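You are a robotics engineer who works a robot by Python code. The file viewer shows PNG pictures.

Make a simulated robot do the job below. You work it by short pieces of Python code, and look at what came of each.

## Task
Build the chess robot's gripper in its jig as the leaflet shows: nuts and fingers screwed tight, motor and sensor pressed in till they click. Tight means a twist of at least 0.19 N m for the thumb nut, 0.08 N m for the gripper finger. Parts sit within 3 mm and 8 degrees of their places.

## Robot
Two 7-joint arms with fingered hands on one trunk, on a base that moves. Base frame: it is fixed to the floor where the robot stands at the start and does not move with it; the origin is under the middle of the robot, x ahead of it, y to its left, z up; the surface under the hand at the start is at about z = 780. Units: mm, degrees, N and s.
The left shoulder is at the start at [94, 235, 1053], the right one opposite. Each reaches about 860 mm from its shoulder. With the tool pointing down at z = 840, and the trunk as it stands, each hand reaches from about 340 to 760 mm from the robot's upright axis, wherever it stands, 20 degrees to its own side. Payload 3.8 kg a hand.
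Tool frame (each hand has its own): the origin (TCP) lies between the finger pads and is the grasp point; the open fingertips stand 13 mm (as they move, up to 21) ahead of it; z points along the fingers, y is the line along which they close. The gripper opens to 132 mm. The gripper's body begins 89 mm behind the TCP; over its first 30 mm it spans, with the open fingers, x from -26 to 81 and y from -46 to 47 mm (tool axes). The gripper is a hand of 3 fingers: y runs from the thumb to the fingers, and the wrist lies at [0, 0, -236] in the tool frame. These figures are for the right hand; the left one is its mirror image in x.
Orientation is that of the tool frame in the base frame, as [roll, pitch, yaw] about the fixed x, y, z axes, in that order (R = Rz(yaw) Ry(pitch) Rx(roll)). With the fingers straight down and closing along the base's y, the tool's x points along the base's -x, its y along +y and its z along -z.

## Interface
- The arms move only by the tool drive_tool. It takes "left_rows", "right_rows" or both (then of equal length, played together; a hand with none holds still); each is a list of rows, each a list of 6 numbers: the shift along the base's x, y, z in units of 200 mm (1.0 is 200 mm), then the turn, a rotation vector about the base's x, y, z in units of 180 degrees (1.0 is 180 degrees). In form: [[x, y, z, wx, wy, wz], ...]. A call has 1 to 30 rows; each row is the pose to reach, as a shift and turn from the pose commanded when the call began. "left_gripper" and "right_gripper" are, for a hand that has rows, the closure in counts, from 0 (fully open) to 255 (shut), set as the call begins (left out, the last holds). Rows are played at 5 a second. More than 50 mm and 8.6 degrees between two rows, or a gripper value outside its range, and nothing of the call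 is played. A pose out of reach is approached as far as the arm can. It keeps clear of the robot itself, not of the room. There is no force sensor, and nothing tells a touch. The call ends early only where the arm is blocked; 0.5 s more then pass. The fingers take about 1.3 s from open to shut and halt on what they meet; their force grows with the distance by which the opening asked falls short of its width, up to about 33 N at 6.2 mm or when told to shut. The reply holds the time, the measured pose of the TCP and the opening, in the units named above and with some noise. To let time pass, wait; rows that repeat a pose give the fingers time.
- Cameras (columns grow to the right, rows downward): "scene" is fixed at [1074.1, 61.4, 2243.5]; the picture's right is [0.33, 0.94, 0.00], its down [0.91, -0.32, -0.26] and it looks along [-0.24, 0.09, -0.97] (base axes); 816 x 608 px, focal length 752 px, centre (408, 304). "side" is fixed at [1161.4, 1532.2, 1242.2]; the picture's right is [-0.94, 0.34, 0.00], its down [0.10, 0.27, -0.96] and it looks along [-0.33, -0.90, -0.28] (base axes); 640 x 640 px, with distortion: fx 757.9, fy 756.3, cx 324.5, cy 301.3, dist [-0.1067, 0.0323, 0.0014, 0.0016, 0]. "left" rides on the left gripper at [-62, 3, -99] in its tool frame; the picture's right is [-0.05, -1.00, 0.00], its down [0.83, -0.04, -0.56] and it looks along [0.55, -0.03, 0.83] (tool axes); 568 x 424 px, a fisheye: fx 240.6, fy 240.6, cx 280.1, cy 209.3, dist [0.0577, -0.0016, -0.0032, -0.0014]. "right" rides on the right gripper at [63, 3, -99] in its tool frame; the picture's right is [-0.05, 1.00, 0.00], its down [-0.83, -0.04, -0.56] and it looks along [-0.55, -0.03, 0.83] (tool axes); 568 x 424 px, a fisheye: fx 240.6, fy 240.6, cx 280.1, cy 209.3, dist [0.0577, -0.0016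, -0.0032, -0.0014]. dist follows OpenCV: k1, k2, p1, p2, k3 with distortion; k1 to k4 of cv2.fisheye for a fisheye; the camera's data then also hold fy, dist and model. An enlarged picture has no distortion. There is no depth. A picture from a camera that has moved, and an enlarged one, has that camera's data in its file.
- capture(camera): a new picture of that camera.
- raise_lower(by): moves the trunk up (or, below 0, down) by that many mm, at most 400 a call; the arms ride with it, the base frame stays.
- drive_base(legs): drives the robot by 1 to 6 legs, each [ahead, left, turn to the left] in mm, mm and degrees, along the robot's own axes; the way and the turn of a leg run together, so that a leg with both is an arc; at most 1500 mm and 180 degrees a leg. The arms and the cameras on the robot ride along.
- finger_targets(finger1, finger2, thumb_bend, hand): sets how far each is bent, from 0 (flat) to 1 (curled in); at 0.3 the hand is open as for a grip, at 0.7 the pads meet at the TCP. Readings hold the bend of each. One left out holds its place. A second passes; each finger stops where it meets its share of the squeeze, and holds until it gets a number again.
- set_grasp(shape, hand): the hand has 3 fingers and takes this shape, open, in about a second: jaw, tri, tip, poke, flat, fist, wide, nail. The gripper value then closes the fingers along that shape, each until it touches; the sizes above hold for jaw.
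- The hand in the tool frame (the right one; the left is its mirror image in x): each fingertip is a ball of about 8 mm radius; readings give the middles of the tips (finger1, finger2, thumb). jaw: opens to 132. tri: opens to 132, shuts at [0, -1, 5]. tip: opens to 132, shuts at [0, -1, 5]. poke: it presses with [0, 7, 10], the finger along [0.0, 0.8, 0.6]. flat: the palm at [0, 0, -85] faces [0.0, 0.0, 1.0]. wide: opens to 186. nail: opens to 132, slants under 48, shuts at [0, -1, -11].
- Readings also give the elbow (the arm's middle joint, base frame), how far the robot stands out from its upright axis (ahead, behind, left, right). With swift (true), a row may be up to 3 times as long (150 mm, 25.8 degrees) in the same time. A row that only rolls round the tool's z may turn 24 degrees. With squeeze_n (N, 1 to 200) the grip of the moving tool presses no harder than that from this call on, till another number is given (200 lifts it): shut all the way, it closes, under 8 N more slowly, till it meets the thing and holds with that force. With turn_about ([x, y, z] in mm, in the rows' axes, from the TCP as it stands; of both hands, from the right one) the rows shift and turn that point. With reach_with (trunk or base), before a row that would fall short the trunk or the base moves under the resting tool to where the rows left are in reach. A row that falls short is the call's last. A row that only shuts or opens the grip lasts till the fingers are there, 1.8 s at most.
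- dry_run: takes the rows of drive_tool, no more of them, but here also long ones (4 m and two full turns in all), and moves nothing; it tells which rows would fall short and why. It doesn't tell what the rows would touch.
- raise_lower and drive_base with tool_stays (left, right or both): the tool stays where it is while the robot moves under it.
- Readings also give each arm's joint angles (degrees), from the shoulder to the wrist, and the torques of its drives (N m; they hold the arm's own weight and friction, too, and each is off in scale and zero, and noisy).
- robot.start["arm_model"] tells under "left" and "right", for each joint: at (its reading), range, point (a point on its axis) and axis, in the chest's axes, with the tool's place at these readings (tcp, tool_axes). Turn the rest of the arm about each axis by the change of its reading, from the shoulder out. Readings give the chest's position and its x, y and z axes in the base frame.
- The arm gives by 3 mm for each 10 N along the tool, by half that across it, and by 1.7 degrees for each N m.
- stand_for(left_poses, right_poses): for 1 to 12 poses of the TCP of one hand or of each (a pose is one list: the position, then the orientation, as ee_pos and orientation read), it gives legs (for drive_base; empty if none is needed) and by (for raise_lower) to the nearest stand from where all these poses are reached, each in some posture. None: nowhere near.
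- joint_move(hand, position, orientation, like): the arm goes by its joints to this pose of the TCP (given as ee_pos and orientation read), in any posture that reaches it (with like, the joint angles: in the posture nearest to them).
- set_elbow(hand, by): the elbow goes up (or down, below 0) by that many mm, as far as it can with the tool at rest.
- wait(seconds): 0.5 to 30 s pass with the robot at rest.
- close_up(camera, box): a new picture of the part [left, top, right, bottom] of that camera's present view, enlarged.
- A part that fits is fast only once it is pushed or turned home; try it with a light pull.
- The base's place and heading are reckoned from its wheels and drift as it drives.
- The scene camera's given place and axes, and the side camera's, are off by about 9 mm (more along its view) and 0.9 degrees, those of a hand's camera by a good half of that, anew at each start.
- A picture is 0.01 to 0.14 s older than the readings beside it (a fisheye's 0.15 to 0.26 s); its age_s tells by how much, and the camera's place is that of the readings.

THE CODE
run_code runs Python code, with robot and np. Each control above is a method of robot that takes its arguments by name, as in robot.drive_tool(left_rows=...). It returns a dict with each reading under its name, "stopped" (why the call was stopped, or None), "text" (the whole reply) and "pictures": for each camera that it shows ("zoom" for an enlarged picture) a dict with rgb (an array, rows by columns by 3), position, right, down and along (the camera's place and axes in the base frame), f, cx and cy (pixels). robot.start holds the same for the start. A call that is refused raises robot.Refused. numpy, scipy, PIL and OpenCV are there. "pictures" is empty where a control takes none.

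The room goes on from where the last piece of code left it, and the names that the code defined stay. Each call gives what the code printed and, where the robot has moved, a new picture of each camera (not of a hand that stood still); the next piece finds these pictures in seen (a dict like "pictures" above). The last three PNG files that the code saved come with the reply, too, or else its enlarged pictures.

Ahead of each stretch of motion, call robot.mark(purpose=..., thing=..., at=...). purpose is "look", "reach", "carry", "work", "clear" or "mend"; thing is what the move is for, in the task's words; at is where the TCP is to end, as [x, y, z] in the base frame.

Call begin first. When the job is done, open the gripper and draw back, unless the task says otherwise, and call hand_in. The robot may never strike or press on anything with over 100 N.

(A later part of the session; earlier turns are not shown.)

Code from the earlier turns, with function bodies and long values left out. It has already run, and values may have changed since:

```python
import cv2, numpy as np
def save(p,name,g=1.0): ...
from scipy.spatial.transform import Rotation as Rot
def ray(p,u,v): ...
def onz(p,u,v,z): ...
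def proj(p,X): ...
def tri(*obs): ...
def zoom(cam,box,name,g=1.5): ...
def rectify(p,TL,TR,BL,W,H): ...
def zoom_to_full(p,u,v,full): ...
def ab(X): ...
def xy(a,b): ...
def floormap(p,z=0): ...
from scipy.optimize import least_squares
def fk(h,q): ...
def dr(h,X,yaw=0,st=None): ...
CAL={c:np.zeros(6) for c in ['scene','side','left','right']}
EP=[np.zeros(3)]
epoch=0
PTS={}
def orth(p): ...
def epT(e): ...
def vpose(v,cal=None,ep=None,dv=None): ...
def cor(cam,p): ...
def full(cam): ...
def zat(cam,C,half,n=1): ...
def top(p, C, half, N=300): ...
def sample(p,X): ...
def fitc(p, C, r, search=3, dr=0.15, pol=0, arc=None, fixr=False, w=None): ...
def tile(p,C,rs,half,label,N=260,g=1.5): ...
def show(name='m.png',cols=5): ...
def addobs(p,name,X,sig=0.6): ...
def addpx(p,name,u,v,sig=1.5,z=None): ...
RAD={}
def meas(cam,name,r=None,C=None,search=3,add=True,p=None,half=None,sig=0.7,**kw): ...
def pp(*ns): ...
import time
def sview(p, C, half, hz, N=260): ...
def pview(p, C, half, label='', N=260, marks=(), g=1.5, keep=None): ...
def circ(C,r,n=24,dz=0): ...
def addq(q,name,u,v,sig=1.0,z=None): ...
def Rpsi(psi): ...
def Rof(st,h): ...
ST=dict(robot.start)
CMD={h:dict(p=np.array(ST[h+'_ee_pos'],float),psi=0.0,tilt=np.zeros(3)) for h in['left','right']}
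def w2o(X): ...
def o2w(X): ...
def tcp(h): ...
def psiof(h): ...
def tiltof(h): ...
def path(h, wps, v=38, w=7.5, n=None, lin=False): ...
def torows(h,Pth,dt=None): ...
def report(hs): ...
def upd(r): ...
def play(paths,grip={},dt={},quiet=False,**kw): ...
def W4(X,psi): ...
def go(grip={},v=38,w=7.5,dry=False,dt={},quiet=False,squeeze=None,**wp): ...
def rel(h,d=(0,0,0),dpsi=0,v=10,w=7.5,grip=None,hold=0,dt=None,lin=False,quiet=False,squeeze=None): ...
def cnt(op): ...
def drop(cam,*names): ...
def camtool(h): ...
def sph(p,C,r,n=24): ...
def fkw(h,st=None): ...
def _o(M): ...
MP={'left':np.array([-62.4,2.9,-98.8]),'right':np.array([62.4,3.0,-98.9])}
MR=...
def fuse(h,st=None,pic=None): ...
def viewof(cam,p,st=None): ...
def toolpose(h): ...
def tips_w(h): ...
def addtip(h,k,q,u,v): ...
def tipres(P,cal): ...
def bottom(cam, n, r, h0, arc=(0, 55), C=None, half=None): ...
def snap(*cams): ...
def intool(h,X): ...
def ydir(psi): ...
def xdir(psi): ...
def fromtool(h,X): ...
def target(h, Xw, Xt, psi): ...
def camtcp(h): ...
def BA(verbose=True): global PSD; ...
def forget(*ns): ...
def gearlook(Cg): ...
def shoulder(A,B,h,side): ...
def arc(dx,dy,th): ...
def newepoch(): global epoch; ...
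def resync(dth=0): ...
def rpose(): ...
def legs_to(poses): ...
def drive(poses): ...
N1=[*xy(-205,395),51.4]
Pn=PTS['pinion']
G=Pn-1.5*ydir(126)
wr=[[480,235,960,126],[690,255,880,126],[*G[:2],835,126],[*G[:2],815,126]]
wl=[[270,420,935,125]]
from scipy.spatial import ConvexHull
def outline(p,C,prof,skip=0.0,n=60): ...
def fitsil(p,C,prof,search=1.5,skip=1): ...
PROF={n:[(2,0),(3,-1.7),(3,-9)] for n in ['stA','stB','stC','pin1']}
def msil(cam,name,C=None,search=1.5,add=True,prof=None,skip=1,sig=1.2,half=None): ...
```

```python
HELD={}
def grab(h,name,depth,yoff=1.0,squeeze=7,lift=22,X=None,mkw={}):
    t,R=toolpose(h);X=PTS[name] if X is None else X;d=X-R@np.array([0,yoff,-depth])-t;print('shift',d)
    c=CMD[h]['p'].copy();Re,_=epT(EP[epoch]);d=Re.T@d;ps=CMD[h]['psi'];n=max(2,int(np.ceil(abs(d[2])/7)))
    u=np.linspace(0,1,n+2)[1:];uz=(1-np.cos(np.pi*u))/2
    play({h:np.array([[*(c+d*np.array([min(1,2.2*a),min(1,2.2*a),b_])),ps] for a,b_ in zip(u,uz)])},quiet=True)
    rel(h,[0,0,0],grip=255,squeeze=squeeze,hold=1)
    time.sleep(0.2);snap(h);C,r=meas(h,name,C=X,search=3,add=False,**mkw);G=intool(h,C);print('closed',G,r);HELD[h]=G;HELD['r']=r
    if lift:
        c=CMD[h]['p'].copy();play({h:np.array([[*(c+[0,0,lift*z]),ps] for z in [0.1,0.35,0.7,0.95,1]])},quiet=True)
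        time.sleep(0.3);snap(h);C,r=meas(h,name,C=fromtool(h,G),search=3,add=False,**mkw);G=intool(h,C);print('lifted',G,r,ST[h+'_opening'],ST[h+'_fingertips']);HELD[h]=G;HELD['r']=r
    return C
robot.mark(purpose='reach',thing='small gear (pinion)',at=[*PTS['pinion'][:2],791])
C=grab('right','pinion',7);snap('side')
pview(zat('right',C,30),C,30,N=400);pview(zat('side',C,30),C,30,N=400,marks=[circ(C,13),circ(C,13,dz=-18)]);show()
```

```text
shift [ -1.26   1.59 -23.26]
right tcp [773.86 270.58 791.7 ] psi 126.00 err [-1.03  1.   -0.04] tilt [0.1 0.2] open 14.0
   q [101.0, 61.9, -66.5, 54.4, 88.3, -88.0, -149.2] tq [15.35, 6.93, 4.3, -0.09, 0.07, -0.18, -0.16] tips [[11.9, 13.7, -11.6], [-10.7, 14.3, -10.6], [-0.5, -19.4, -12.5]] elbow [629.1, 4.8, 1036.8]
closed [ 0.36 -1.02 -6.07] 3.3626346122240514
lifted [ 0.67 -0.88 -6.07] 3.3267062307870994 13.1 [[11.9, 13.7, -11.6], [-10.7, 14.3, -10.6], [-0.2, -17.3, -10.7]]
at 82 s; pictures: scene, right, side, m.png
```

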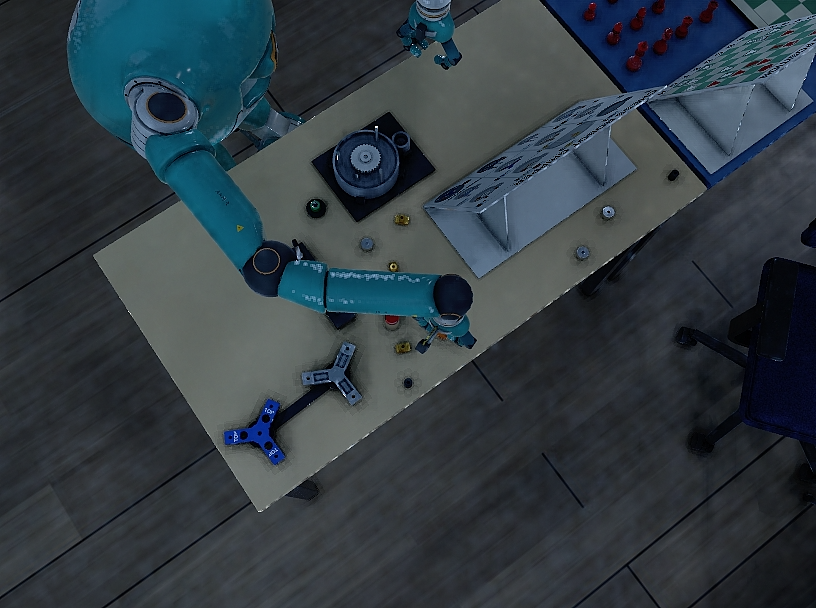

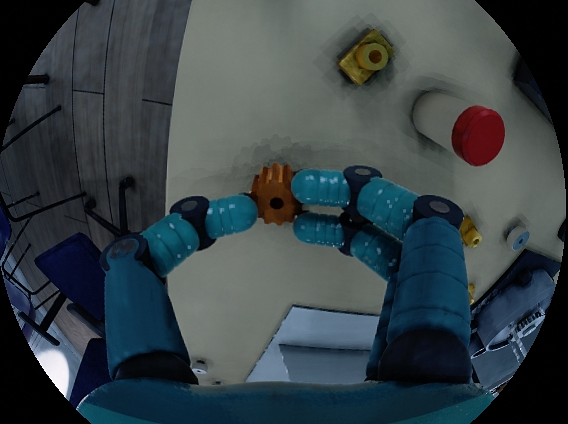

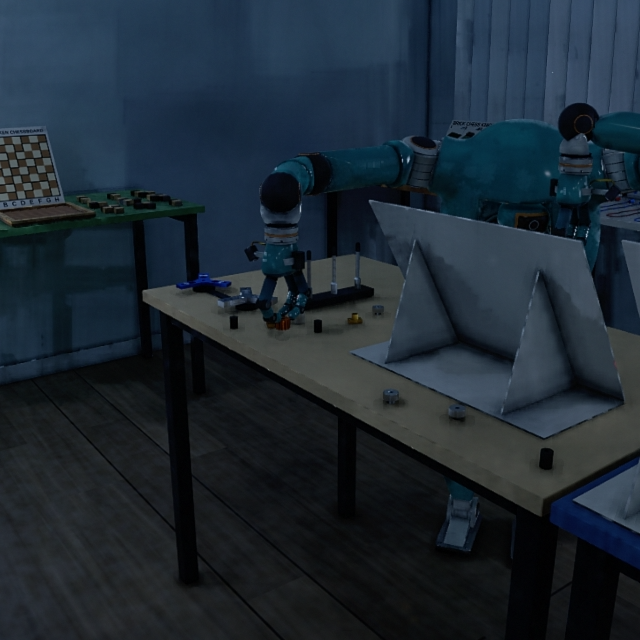

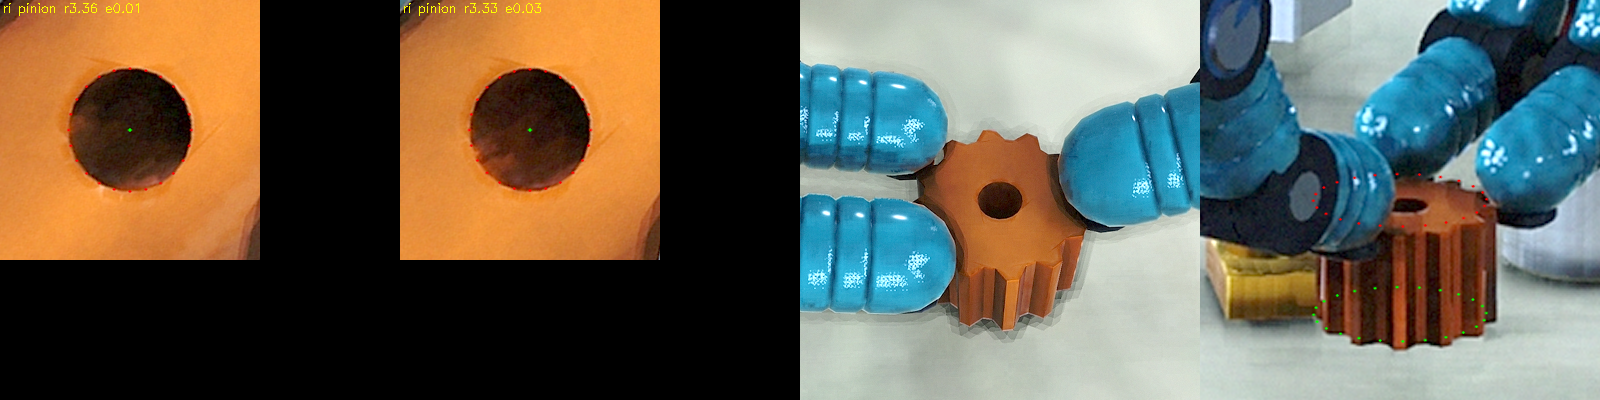

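```python
forget('pinion')
def alongray(h,G,dz):
    o=MP[h]+MR[h]@CAL[h][:3];return o+(G-o)*(G[2]+dz-o[2])/(G[2]-o[2])
G0=alongray('right',HELD['right'],0.8);print(G0)
T=target('right',PTS['pin1']+[0,0,18+5],G0,191.5)
robot.mark(purpose='carry',thing='small gear (pinion)',at=[T[0],T[1],840])
wps=[[750,258,865,126],[580,225,903,145],[440,214,897,186],[T[0],T[1],878,191.5],T]
go(dry=True,right=wps,v=30);go(right=wps,v=30)
time.sleep(0.5);snap('left','right','scene')
def sight(h,name,G,r,cams,kw={},search=2):
    PTS[name]=fromtool(h,G);RAD[name]=(r,kw)
    for c in cams: print(c,meas(c,name,search=search,half=r+6))
sight('right','hp',G0,3.4,['right','left','scene'],dict(pol=-1))
for c in ['right','left']: meas(c,'gearhub',search=2,add=c=='left')
for n in ['stA','stB','stC']: msil('left',n)
meas('left','cup',search=2)
show('n.png',5)
for c in ['right','left','scene']: pview(zat(c,PTS['hp'],50),PTS['hp'],50,marks=[circ(PTS['pin1'],3)],N=500)
show()
```

```text
[ 0.17 -0.92 -5.27]
18 rows; every row is in reach
right tcp [419.66 213.35 859.7 ] psi 191.80 err [0.14 0.19 0.45] tilt [-0.08  0.39] open 13.0
   q [106.8, 64.5, -62.2, 129.1, 96.5, -94.5, -140.7] tq [11.92, 4.89, 5.15, 0.15, -0.04, 0.03, -0.12] tips [[11.9, 13.7, -11.6], [-10.7, 14.3, -10.6], [-0.2, -17.3, -10.7]] elbow [633.0, 2.6, 1067.4]
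right (array([419.56, 214.72, 864.57]), np.float64(3.3456926918744334))
left (array([419.88, 214.29, 864.57]), np.float64(3.137135403794713))
scene (array([419.1 , 213.59, 864.57]), np.float64(3.3749655174595152))
at 86 s; pictures: scene, right, side, n.png, m.png
```

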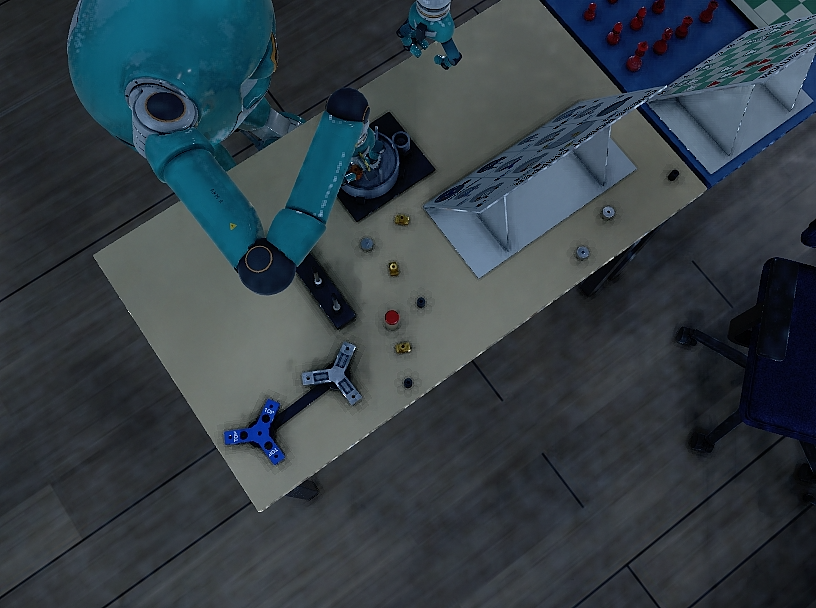

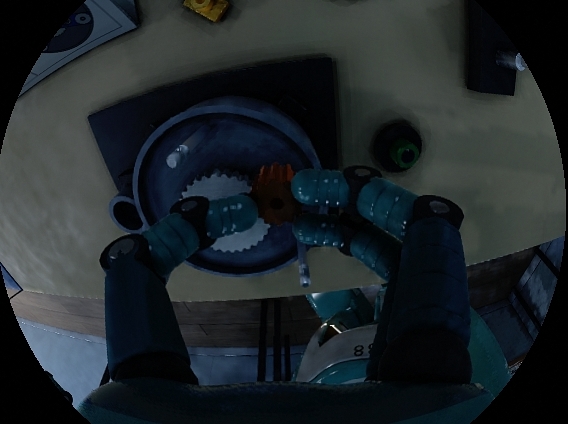

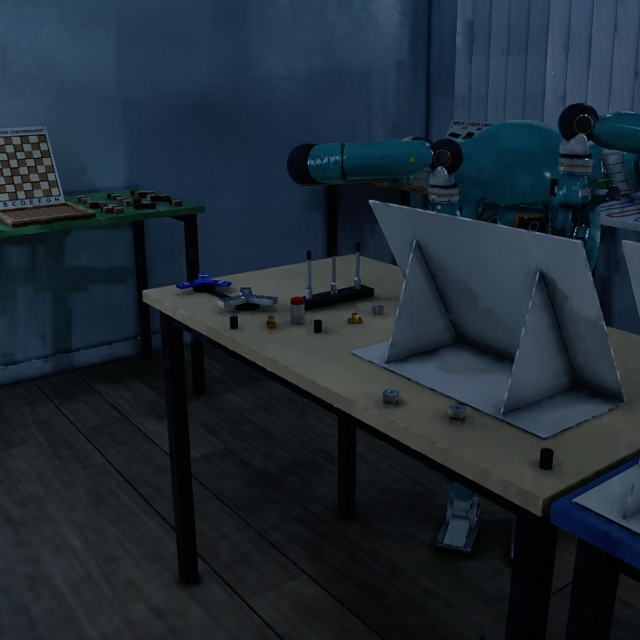

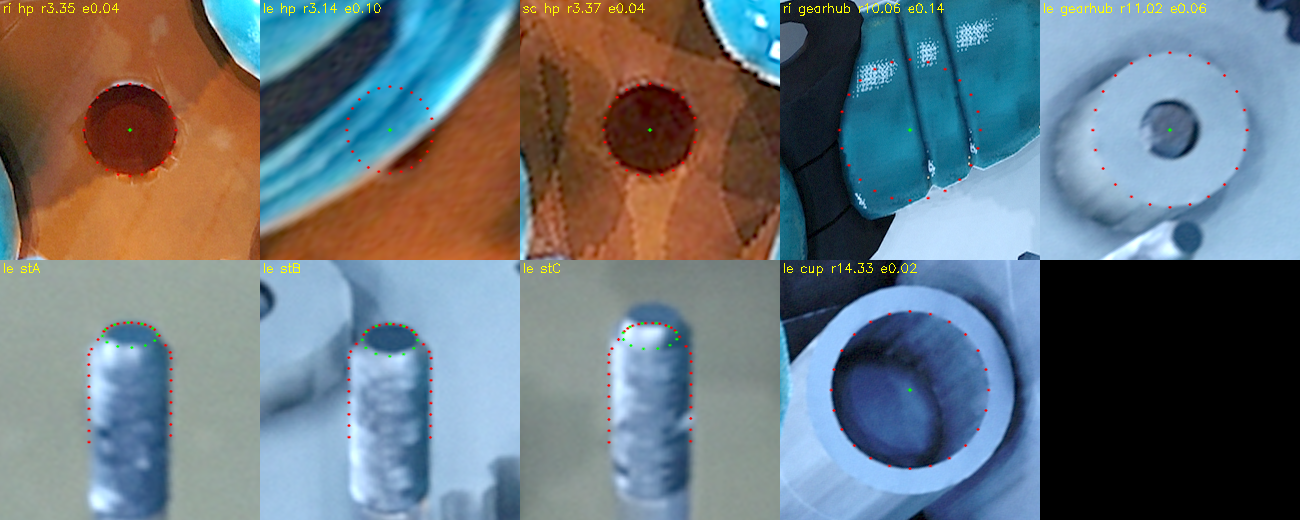

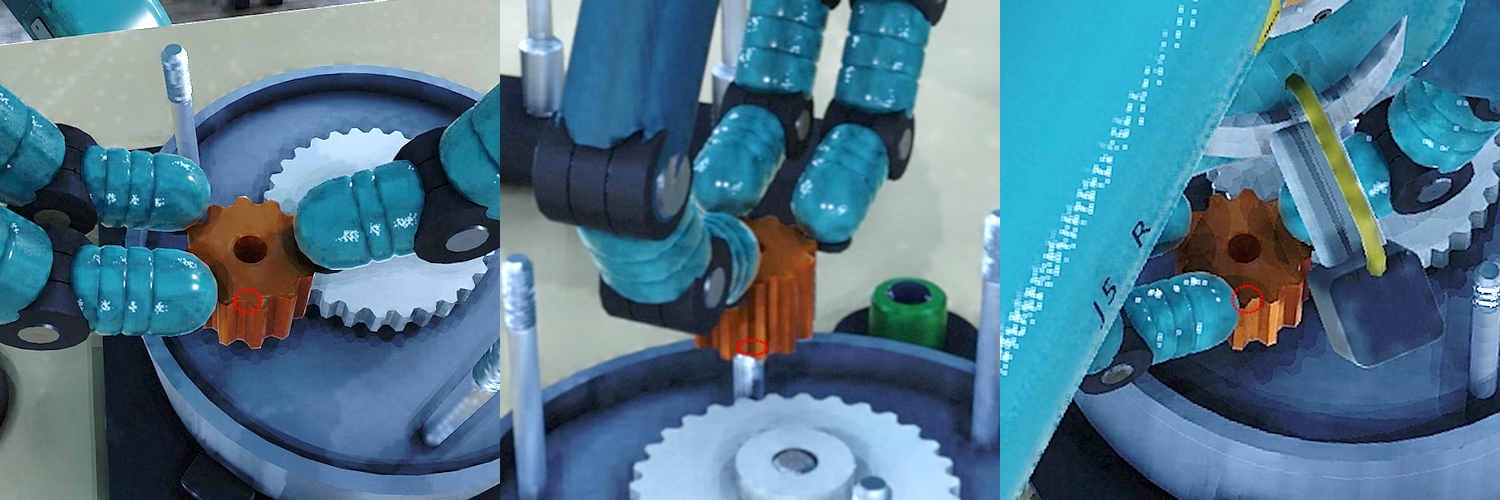

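```python
drop('left','hp','stC')
for n in ['stA','stC']: msil('right',n)
meas('right','sensor',search=2,half=12)
BA(False);print(PTS['hp']-PTS['pin1'],PSD['hp'],intool('right',PTS['hp']));show('n.png')
C=PTS['hp']
for c in ['left','right']: pview(zat(c,C-[0,0,12],24,n=2),C-[0,0,12],22,marks=[circ(C,13.2,48),circ(C,13.2,48,-18),circ(PTS['pin1'],3,24,-8)],N=600)
show()
```

```text
[-0.7  -0.5  22.32] [0.87 0.35 1.54] [-0.67 -1.1  -4.19]
at 86 s; pictures: n.png, m.png
```

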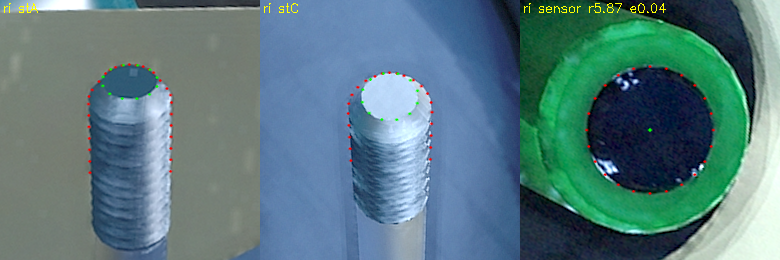

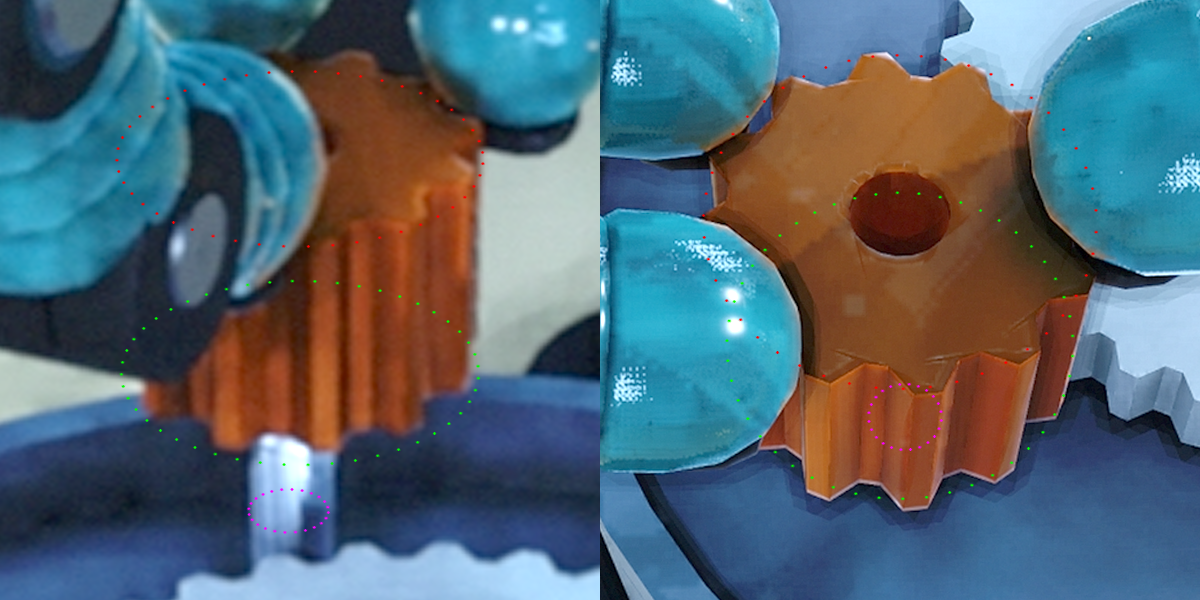

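```python
def down(h,d,zs,quiet=False):
    c=CMD[h]['p'].copy();Re,_=epT(EP[epoch]);d=Re.T@np.array([d[0],d[1],0.]);return play({h:np.array([[*(c+d+[0,0,-z]),CMD[h]['psi']] for z in zs])},quiet=quiet)
forget('hp')
down('right',[0.1,0.4],[1.5,3.5,5.5,7.5,10,13.5,17,19.3])
time.sleep(0.3);snap('left','right','scene')
C=fromtool('right',G0);print(C-PTS['pin1'])
for c in ['left','right']: pview(zat(c,C-[0,0,6],34,n=2),C-[0,0,6],32,marks=[circ(C,3.4,24),circ(PTS['pin1'],2,12)],N=600)
show()
```

```text
right tcp [420.25 213.5  839.9 ] psi 191.70 err [ 0.74  0.39 -0.05] tilt [-0.08  0.39] open 13.0
   q [104.5, 63.9, -63.6, 129.3, 93.3, -93.2, -140.8] tq [11.95, 4.33, 5.24, 0.16, -0.05, 0.02, -0.15] tips [[11.9, 13.7, -11.6], [-10.7, 14.3, -10.6], [-0.2, -17.3, -10.7]] elbow [631.7, 0.5, 1055.8]
[0.7  0.26 3.47]
at 88 s; pictures: scene, right, side, m.png
```

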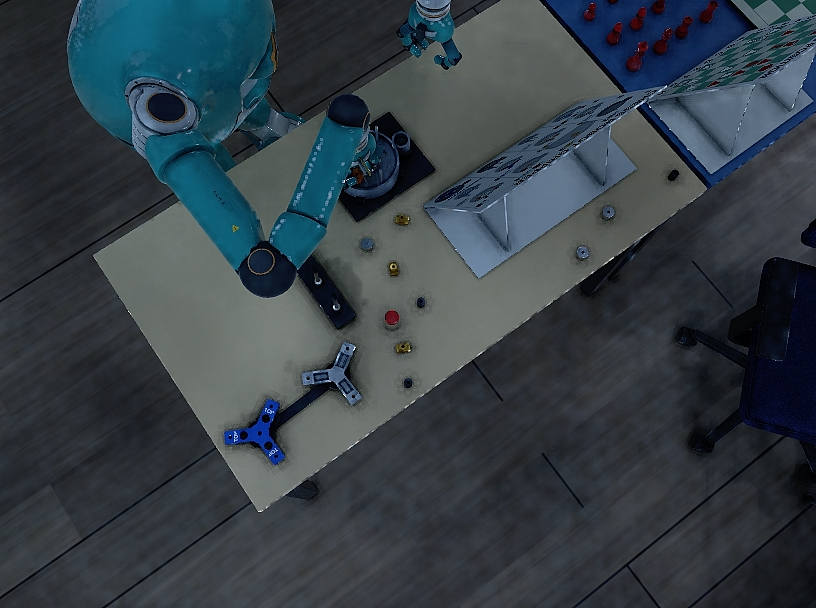

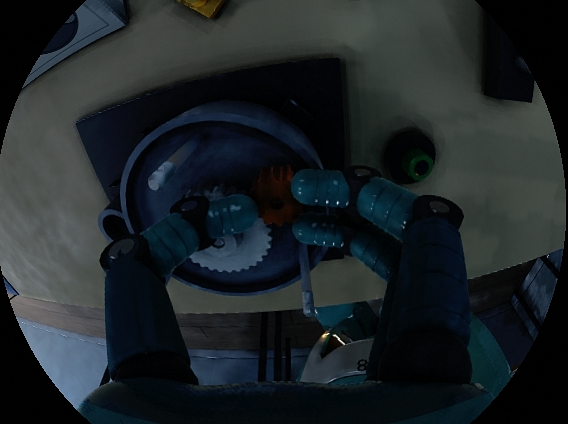

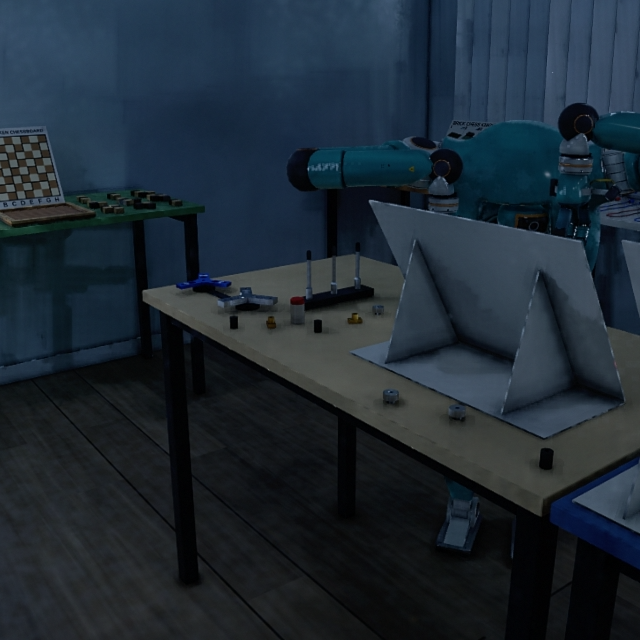

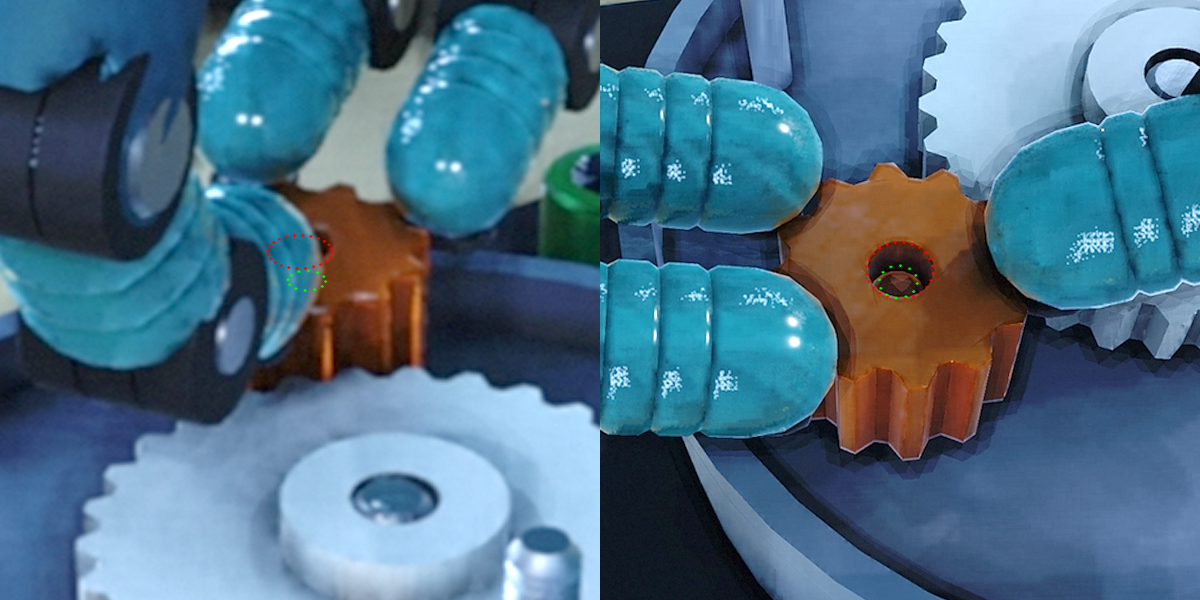

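```python
robot.mark(purpose='clear',thing='small gear (pinion)',at=[420,214,900])
rel('right',[0,0,0.5],grip=cnt(30),hold=2,quiet=True)
c=o2w(CMD['right']['p']);G=PTS['sp2']-1.0*ydir(125)
robot.mark(purpose='reach',thing='spacer',at=[*G[:2],789])
wr=[[c[0],c[1],868,191.5],[445,212,900,186],[600,215,900,145],[800,180,862,125],[*G[:2],835,125],[*G[:2],817,125]]
go(dry=True,right=wr);go(right=wr)
time.sleep(0.4);snap('left','right','scene')
PTS['pinseat']=PTS['pin1']+[0,0,-1];RAD['pinseat']=(3.4,dict(pol=-1))
for c in ['left','scene']: pview(zat(c,PTS['pinseat'],24,n=2),PTS['pinseat'],22,marks=[circ(PTS['pinseat'],13.4,48),circ(PTS['pin1'],2,12)],N=400)
RAD['sp2']=(3.4,dict(pol=-1,dr=0.06));print(meas('right','sp2',search=3,half=12));meas('right','slC',search=2,half=12)
BA(False);print(intool('right',PTS['sp2']));show()
```

```text
18 rows; every row is in reach
right tcp [845.15 174.88 817.2 ] psi 125.10 err [0.03 0.67 0.2 ] tilt [-0. -0.] open 28.5
   q [98.9, 71.7, -63.8, 50.2, 90.1, -90.5, -162.0] tq [14.16, 9.14, 4.45, 0.15, 0.11, 0.02, -0.16] tips [[11.7, 23.1, -9.3], [-12.3, 23.2, -10.1], [0.0, -24.2, -11.6]] elbow [646.5, -45.3, 1049.4]
(array([844.16, 174.25, 801.8 ]), np.float64(3.359183256051026))
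[ 0.18  1.15 16.3 ]
at 94 s; pictures: scene, right, side, m.png
```

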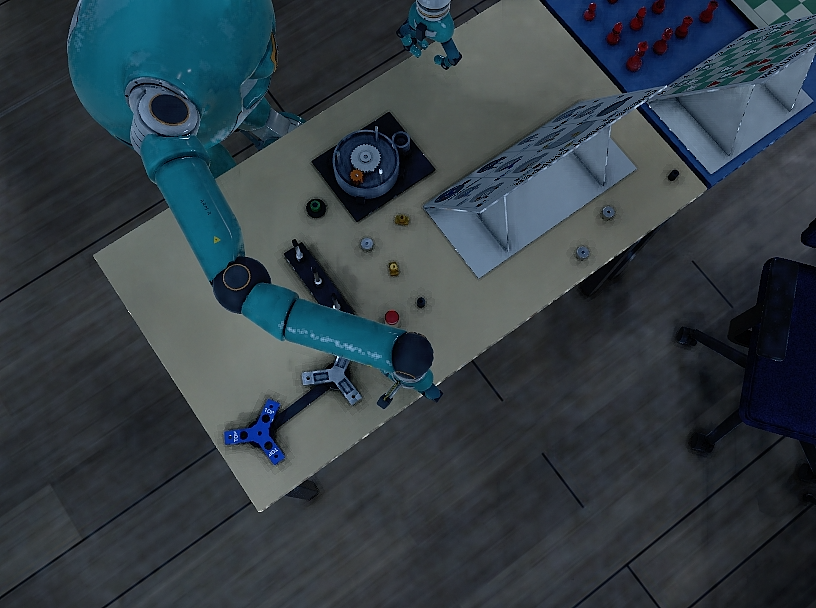

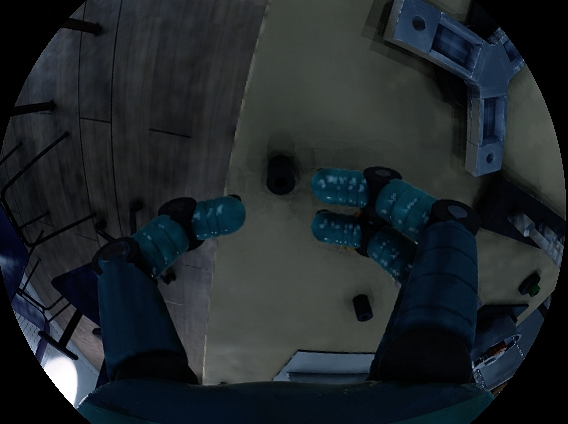

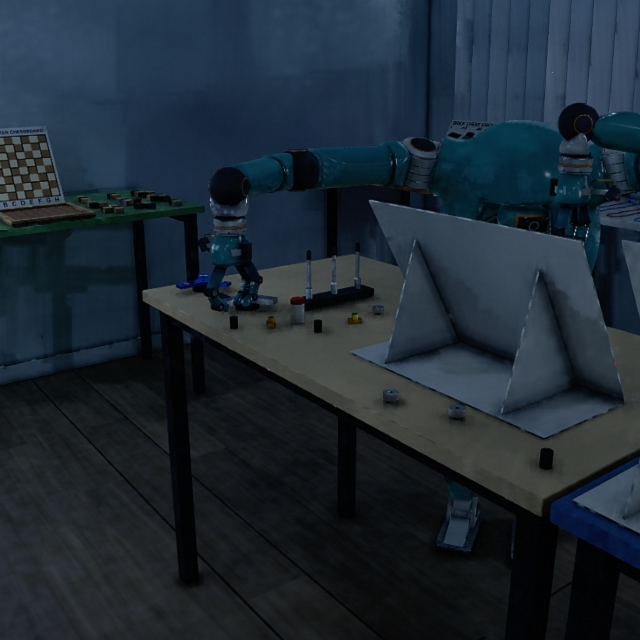

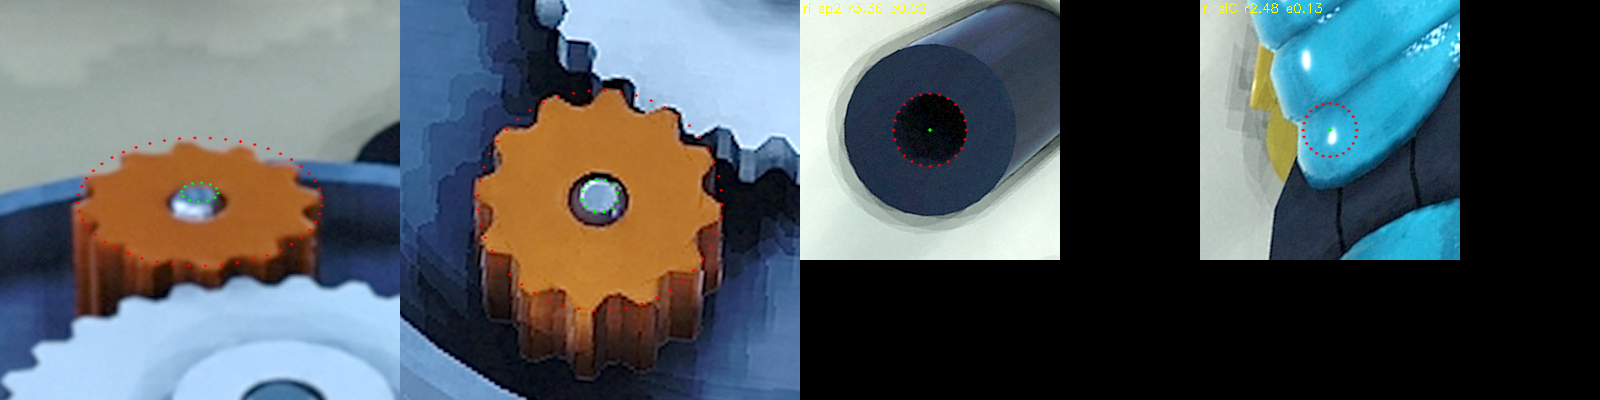

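```python
drop('right','slC');BA(False)
RAD['sp2']=(8,dict(dr=0.03,arc=(180,70)))
RAD['sp2']=(3.4,dict(pol=-1,dr=0.06))
C=grab('right','sp2',12.5,yoff=1.5,squeeze=6);snap('side')
for c in ['right','side']: pview(zat(c,C-[0,0,8],30,n=2),C-[0,0,8],26,N=500,marks=[circ(C,8),circ(C,8,dz=-22)])
show()
```

```text
shift [  0.61  -0.38 -27.82]
right tcp [844.01 175.43 790.1 ] psi 125.10 err [-1.67  1.84  0.92] tilt [-0.06  0.08] open 5.2
   q [97.6, 70.9, -66.9, 49.4, 92.0, -86.6, -162.4] tq [14.12, 8.69, 4.58, -0.29, 0.11, -0.04, -0.1] tips [[12.1, 9.7, -11.0], [-11.9, 7.6, -11.0], [0.2, -13.9, -12.0]] elbow [644.6, -44.9, 1040.9]
closed [ -0.06   0.29 -12.83] 3.4164757720835257
lifted [  0.27   0.53 -12.83] 3.432635531275675 5.0 [[12.1, 9.7, -11.0], [-11.9, 7.6, -11.0], [0.2, -13.9, -12.0]]
at 98 s; pictures: scene, right, side, m.png
```

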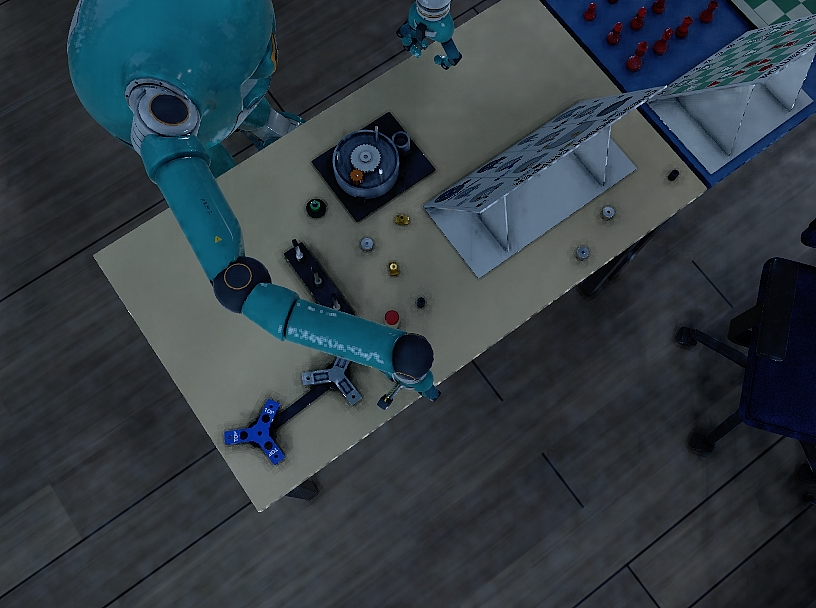

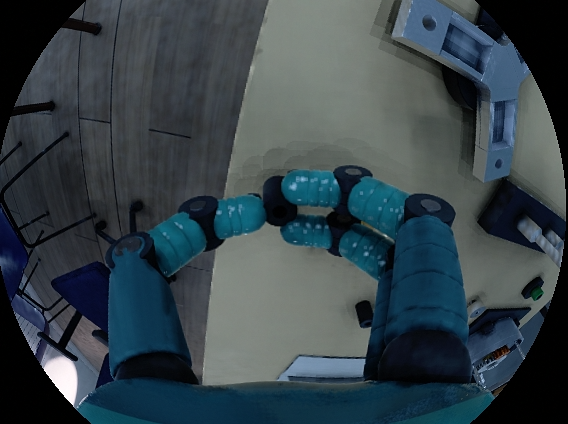

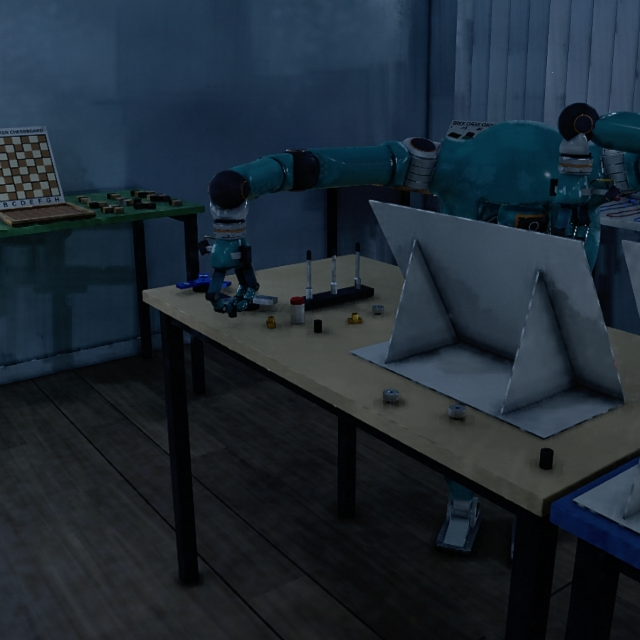

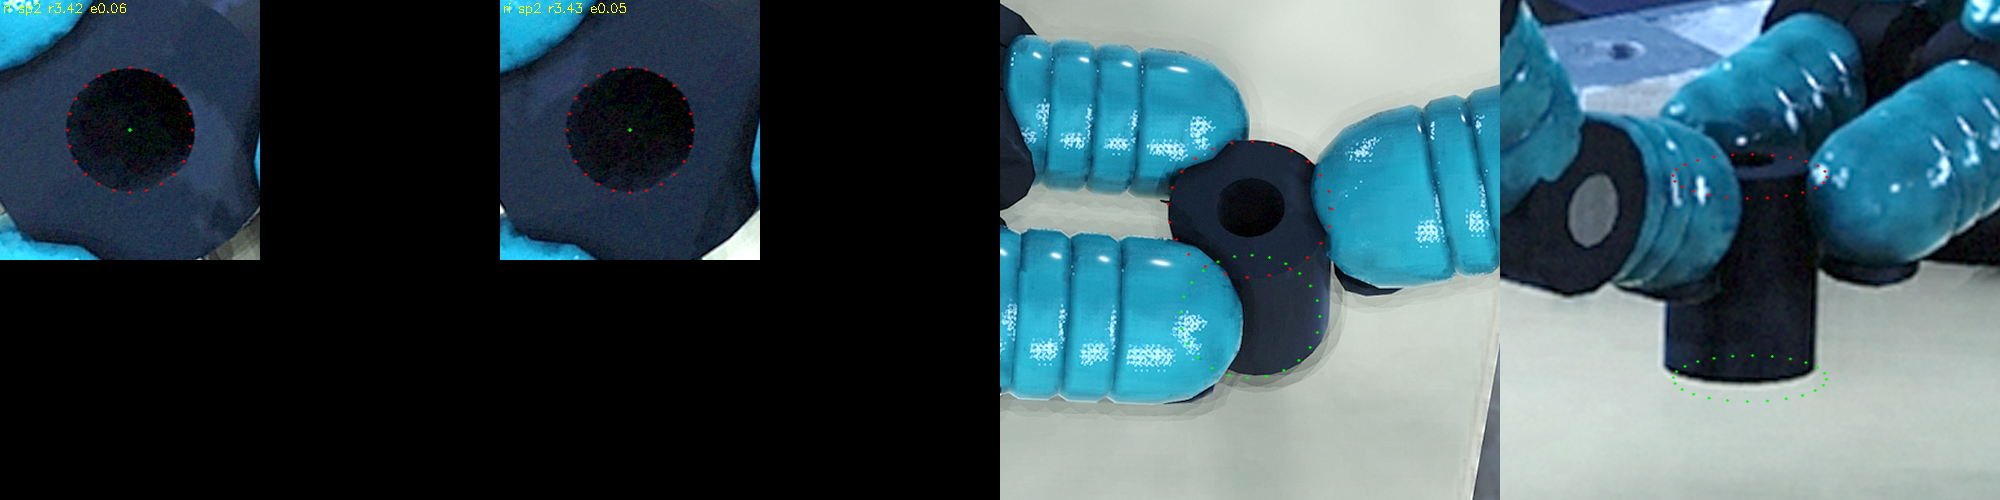

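```python
def axes_of(tl):
    a=np.array([tl[0],tl[1],1.]);a/=np.linalg.norm(a);u=np.cross([0,1.,0],a);u/=np.linalg.norm(u);return u,np.cross(a,u),a
def cylmodel(feats):
    # feats: ('ring',r,depth,arc centre,half,pol) ; ('side',r,d0,d1,pol) ; depth along the axis from the top
    def fn(x,p):
        C=x[:3];u,v,a=axes_of(x[3:5]);Xs=[];Ns=[];Ps=[]
        w=p['position']-C;wu,wv=w@u,w@v;a0=np.arctan2(wv,wu);D=np.hypot(wu,wv)
        for f in feats:
            if f[0]=='ring':
                th=a0+np.radians(np.linspace(f[3]-f[4],f[3]+f[4],max(6,int(f[4]/5))));U=np.cos(th)[:,None]*u+np.sin(th)[:,None]*v
                Xs.append(C-f[2]*a+f[1]*U);Ns.append(U);Ps+= [f[5]]*len(th)
            else:
                for s in(1,-1):
                    th=a0+s*np.arccos(min(f[1]/D,0.99));U=np.cos(th)*u+np.sin(th)*v;ds=np.linspace(f[2],f[3],int(np.clip(f[3]-f[2],8,24)))
                    Xs.append(C-ds[:,None]*a+f[1]*U);Ns.append(np.tile(U,(len(ds),1)));Ps+=[f[4]]*len(ds)
        return np.vstack(Xs),np.vstack(Ns),np.array(Ps)
    return fn
def teal(p,X):
    c=sample(p,X)**2;return (c[...,0]<0.5*c[...,1])&(c[...,1]>0.68*c[...,2])
def fitmodel(ps,fn,x0,sig0,ws=(2.0,1.0,0.6,0.5),label='',half=20,Cv=None,N=400,minpk=0.02):
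    x=np.array(x0,float);x0=x.copy()
    for w in ws:
        data=[]
        for p in ps:
            X,Nn,pol=fn(x,p);px=np.linalg.norm(X.mean(0)-p['position'])/p['f'];h=max(0.9*px,0.12);t=np.linspace(-w-px,w+px,31);Y=X[:,None]+t[None,:,None]*Nn[:,None]
            d=sample(p,Y-h*Nn[:,None])-sample(p,Y+h*Nn[:,None]);e=np.where(pol[:,None]==0,np.linalg.norm(d,axis=-1),pol[:,None]*d.sum(-1)/1.7)
            e=e*np.exp(-0.5*(t/(1.5*w))**2);k=e.argmax(1);pk=e.max(1);wt=np.clip(e-0.6*pk[:,None],0,None)*(abs(t[None]-t[k][:,None])<2*h+t[1]-t[0]);tt=(wt*t).sum(1)/np.maximum(wt.sum(1),1e-9);Y=X+tt[:,None]*Nn
            ok=(k>0)&(k<30)&(pk>minpk)&~teal(p,Y-(0.5+px)*Nn)&~teal(p,Y+(0.5+px)*Nn)
            uv=proj(p,Y);H,W=p['rgb'].shape[:2];ok&=(uv[:,0]>2)&(uv[:,0]<W-2)&(uv[:,1]>2)&(uv[:,1]<H-2)
            data.append((p,ok,Y,Nn,np.hypot(0.08,0.5*px)))
        def res(x):
            out=[]
            for p,ok,Y,Nn,sg in data:
                X,N2,_=fn(x,p);r=Y-p['position'];r/=np.linalg.norm(r,axis=1)[:,None]
                uv=proj(p,X);n2=proj(p,X+0.1*N2)-uv;tg=np.gradient(uv,axis=0);ts=np.stack([-tg[:,1],tg[:,0]],1);ts/=np.linalg.norm(ts,axis=1)[:,None]+1e-9
                st=np.linalg.norm(np.diff(uv,axis=0),axis=1);jump=np.zeros(len(uv),bool);bj=st>4*np.median(st);jump[:-1]|=bj;jump[1:]|=bj
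                px=np.linalg.norm(X.mean(0)-p['position'])/p['f'];out.append((((proj(p,Y)-uv)*ts).sum(1)*px/sg*~jump)[ok])
            return np.concatenate(out+[(x-x0)/sig0])
        s=least_squares(res,x,loss='cauchy',f_scale=1.5,x_scale=sig0);x=s.x
    sd=np.sqrt(np.diag(np.linalg.pinv(s.jac.T@s.jac)))
    for p,ok,Y,Nn,sg in data:
        X=fn(x,p)[0];pview(p,X.mean(0) if Cv is None else Cv,half,label+p['cam'],N=N,marks=[X,Y[ok]] if ok.any() else [X])
    return x,sd
SPF=[('ring',3.4,0,0,175,-1),('ring',8,0,180,70,0),('ring',8,22,0,70,0),('side',8,2,21,0)]
def heldfit(cams,C,feats,L,tl=(0,0),half=None,sigz=1.0):
    ps=[zat(c,C-[0,0,L/2],L/2+max(f[1] for f in feats)+3,n=2) for c in cams]
    x,sd=fitmodel(ps,cylmodel(feats),[*C,*tl],np.array([1.5,1.5,sigz,0.06,0.06]),half=half or L/2+10)
    B=x[:3]-L*axes_of(x[3:])[2];print('top',x[:3],'bottom',B,'tilt deg',np.degrees(x[3:]),'sd',sd[:3],np.degrees(sd[3:]));return x,B
x,B=heldfit(['right'],C,SPF,22);show('n.png')
G0=intool('right',x[:3]);GB=intool('right',B);print(G0,GB)
forget('sp2')
T=target('right',PTS['stB']+[0,0,6],GB,125)
robot.mark(purpose='carry',thing='spacer',at=[T[0],T[1],841])
wps=[[820,178,860,125],[620,215,905,125],[400,270,912,125],[T[0],T[1],903,125],T]
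go(dry=True,right=wps);go(right=wps)
time.sleep(0.5);snap('left','right','scene')
def refs(cam,circles=(),studs=()):
    for n in circles: meas(cam,n,search=2)
    for n in studs: msil(cam,n)
refs('right',['gearhub'],['stA','stB','stC']);show('a.png')
```

```text
top [845.39 174.19 824.09] bottom [846.02 175.13 802.12] tilt deg [-1.65 -2.45] sd [0.09 0.15 0.25] [0.18 0.18]
[  0.58   0.57 -13.33] [ 0.21 -0.46  8.65]
18 rows; every row is in reach
right tcp [348.83 279.91 889.5 ] psi 125.10 err [ 0.04 -1.04 -1.18] tilt [-0. -0.] open 4.7
   q [117.9, 47.4, -65.9, 116.3, 99.3, -96.5, -67.4] tq [14.17, 3.71, 5.92, 0.15, 0.06, 0.06, -0.07] tips [[12.1, 9.4, -10.8], [-11.9, 7.6, -11.0], [0.2, -13.9, -12.0]] elbow [583.6, 96.3, 1088.3]
at 102 s; pictures: scene, right, side, n.png, a.png
```

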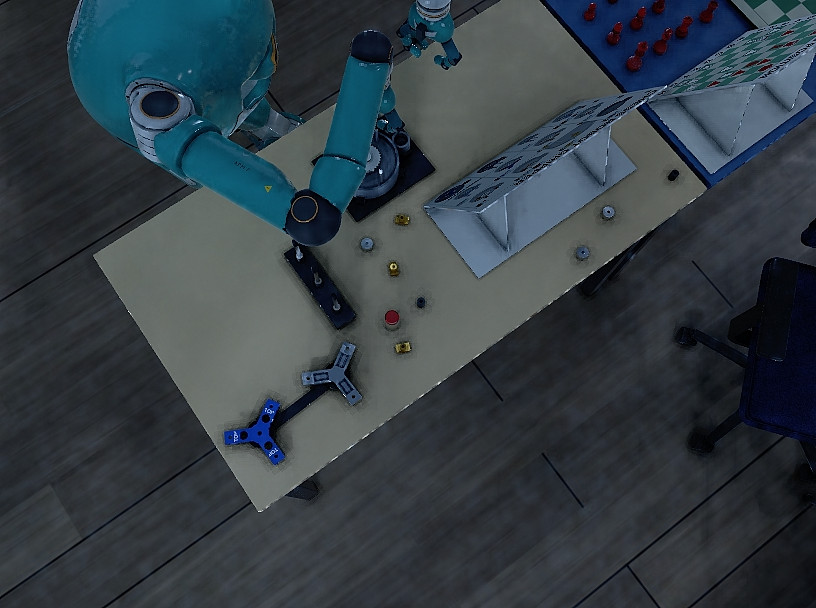

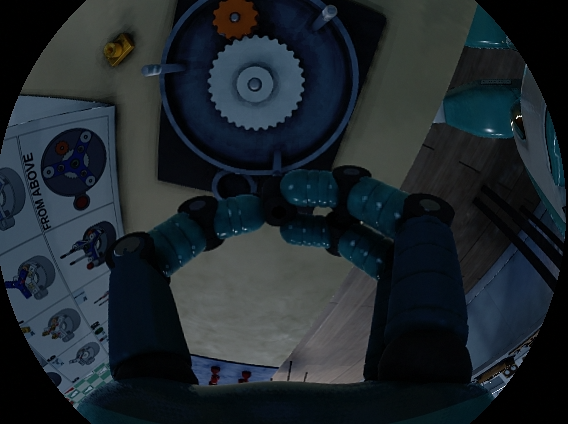

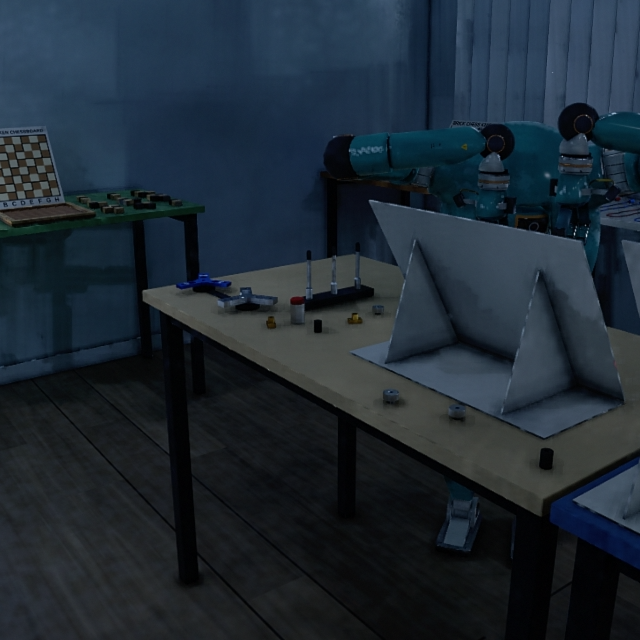

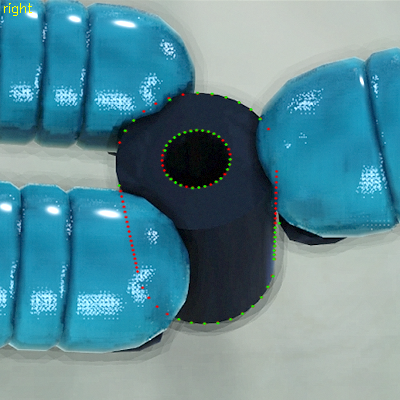

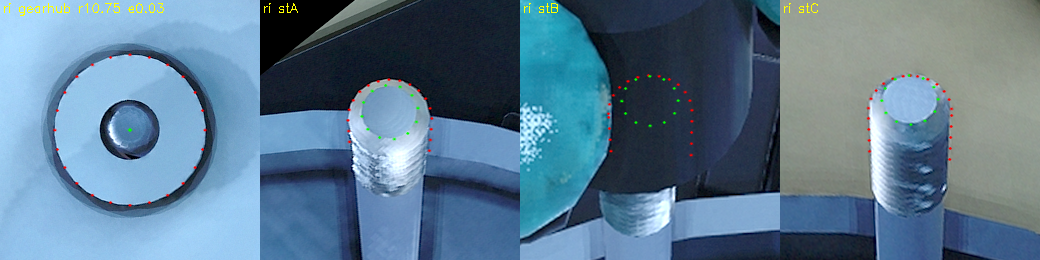

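```python
drop('right','stB');meas('right','slA',search=2,half=10);BA(False)
C=fromtool('right',G0);x,B=heldfit(['right','left'],C,SPF,22,tl=x[3:]);print('offset',B-PTS['stB'],intool('right',x[:3]),intool('right',B))
for c in ['left','right']: pview(zat(c,PTS['stB'],16,n=2),PTS['stB']+[0,0,2],14,marks=[circ(PTS['stB'],2,12),circ(PTS['stB'],3,12,-10),circ(B,8)],N=400)
show()
```

```text
top [349.22 278.92 905.31] bottom [349.93 279.68 883.33] tilt deg [-1.87 -1.98] sd [0.04 0.05 0.08] [0.15 0.2 ]
offset [ 0.66 -1.44  7.61] [  0.33   0.22 -13.39] [ 0.09 -0.81  8.58]
at 102 s; pictures: m.png
```

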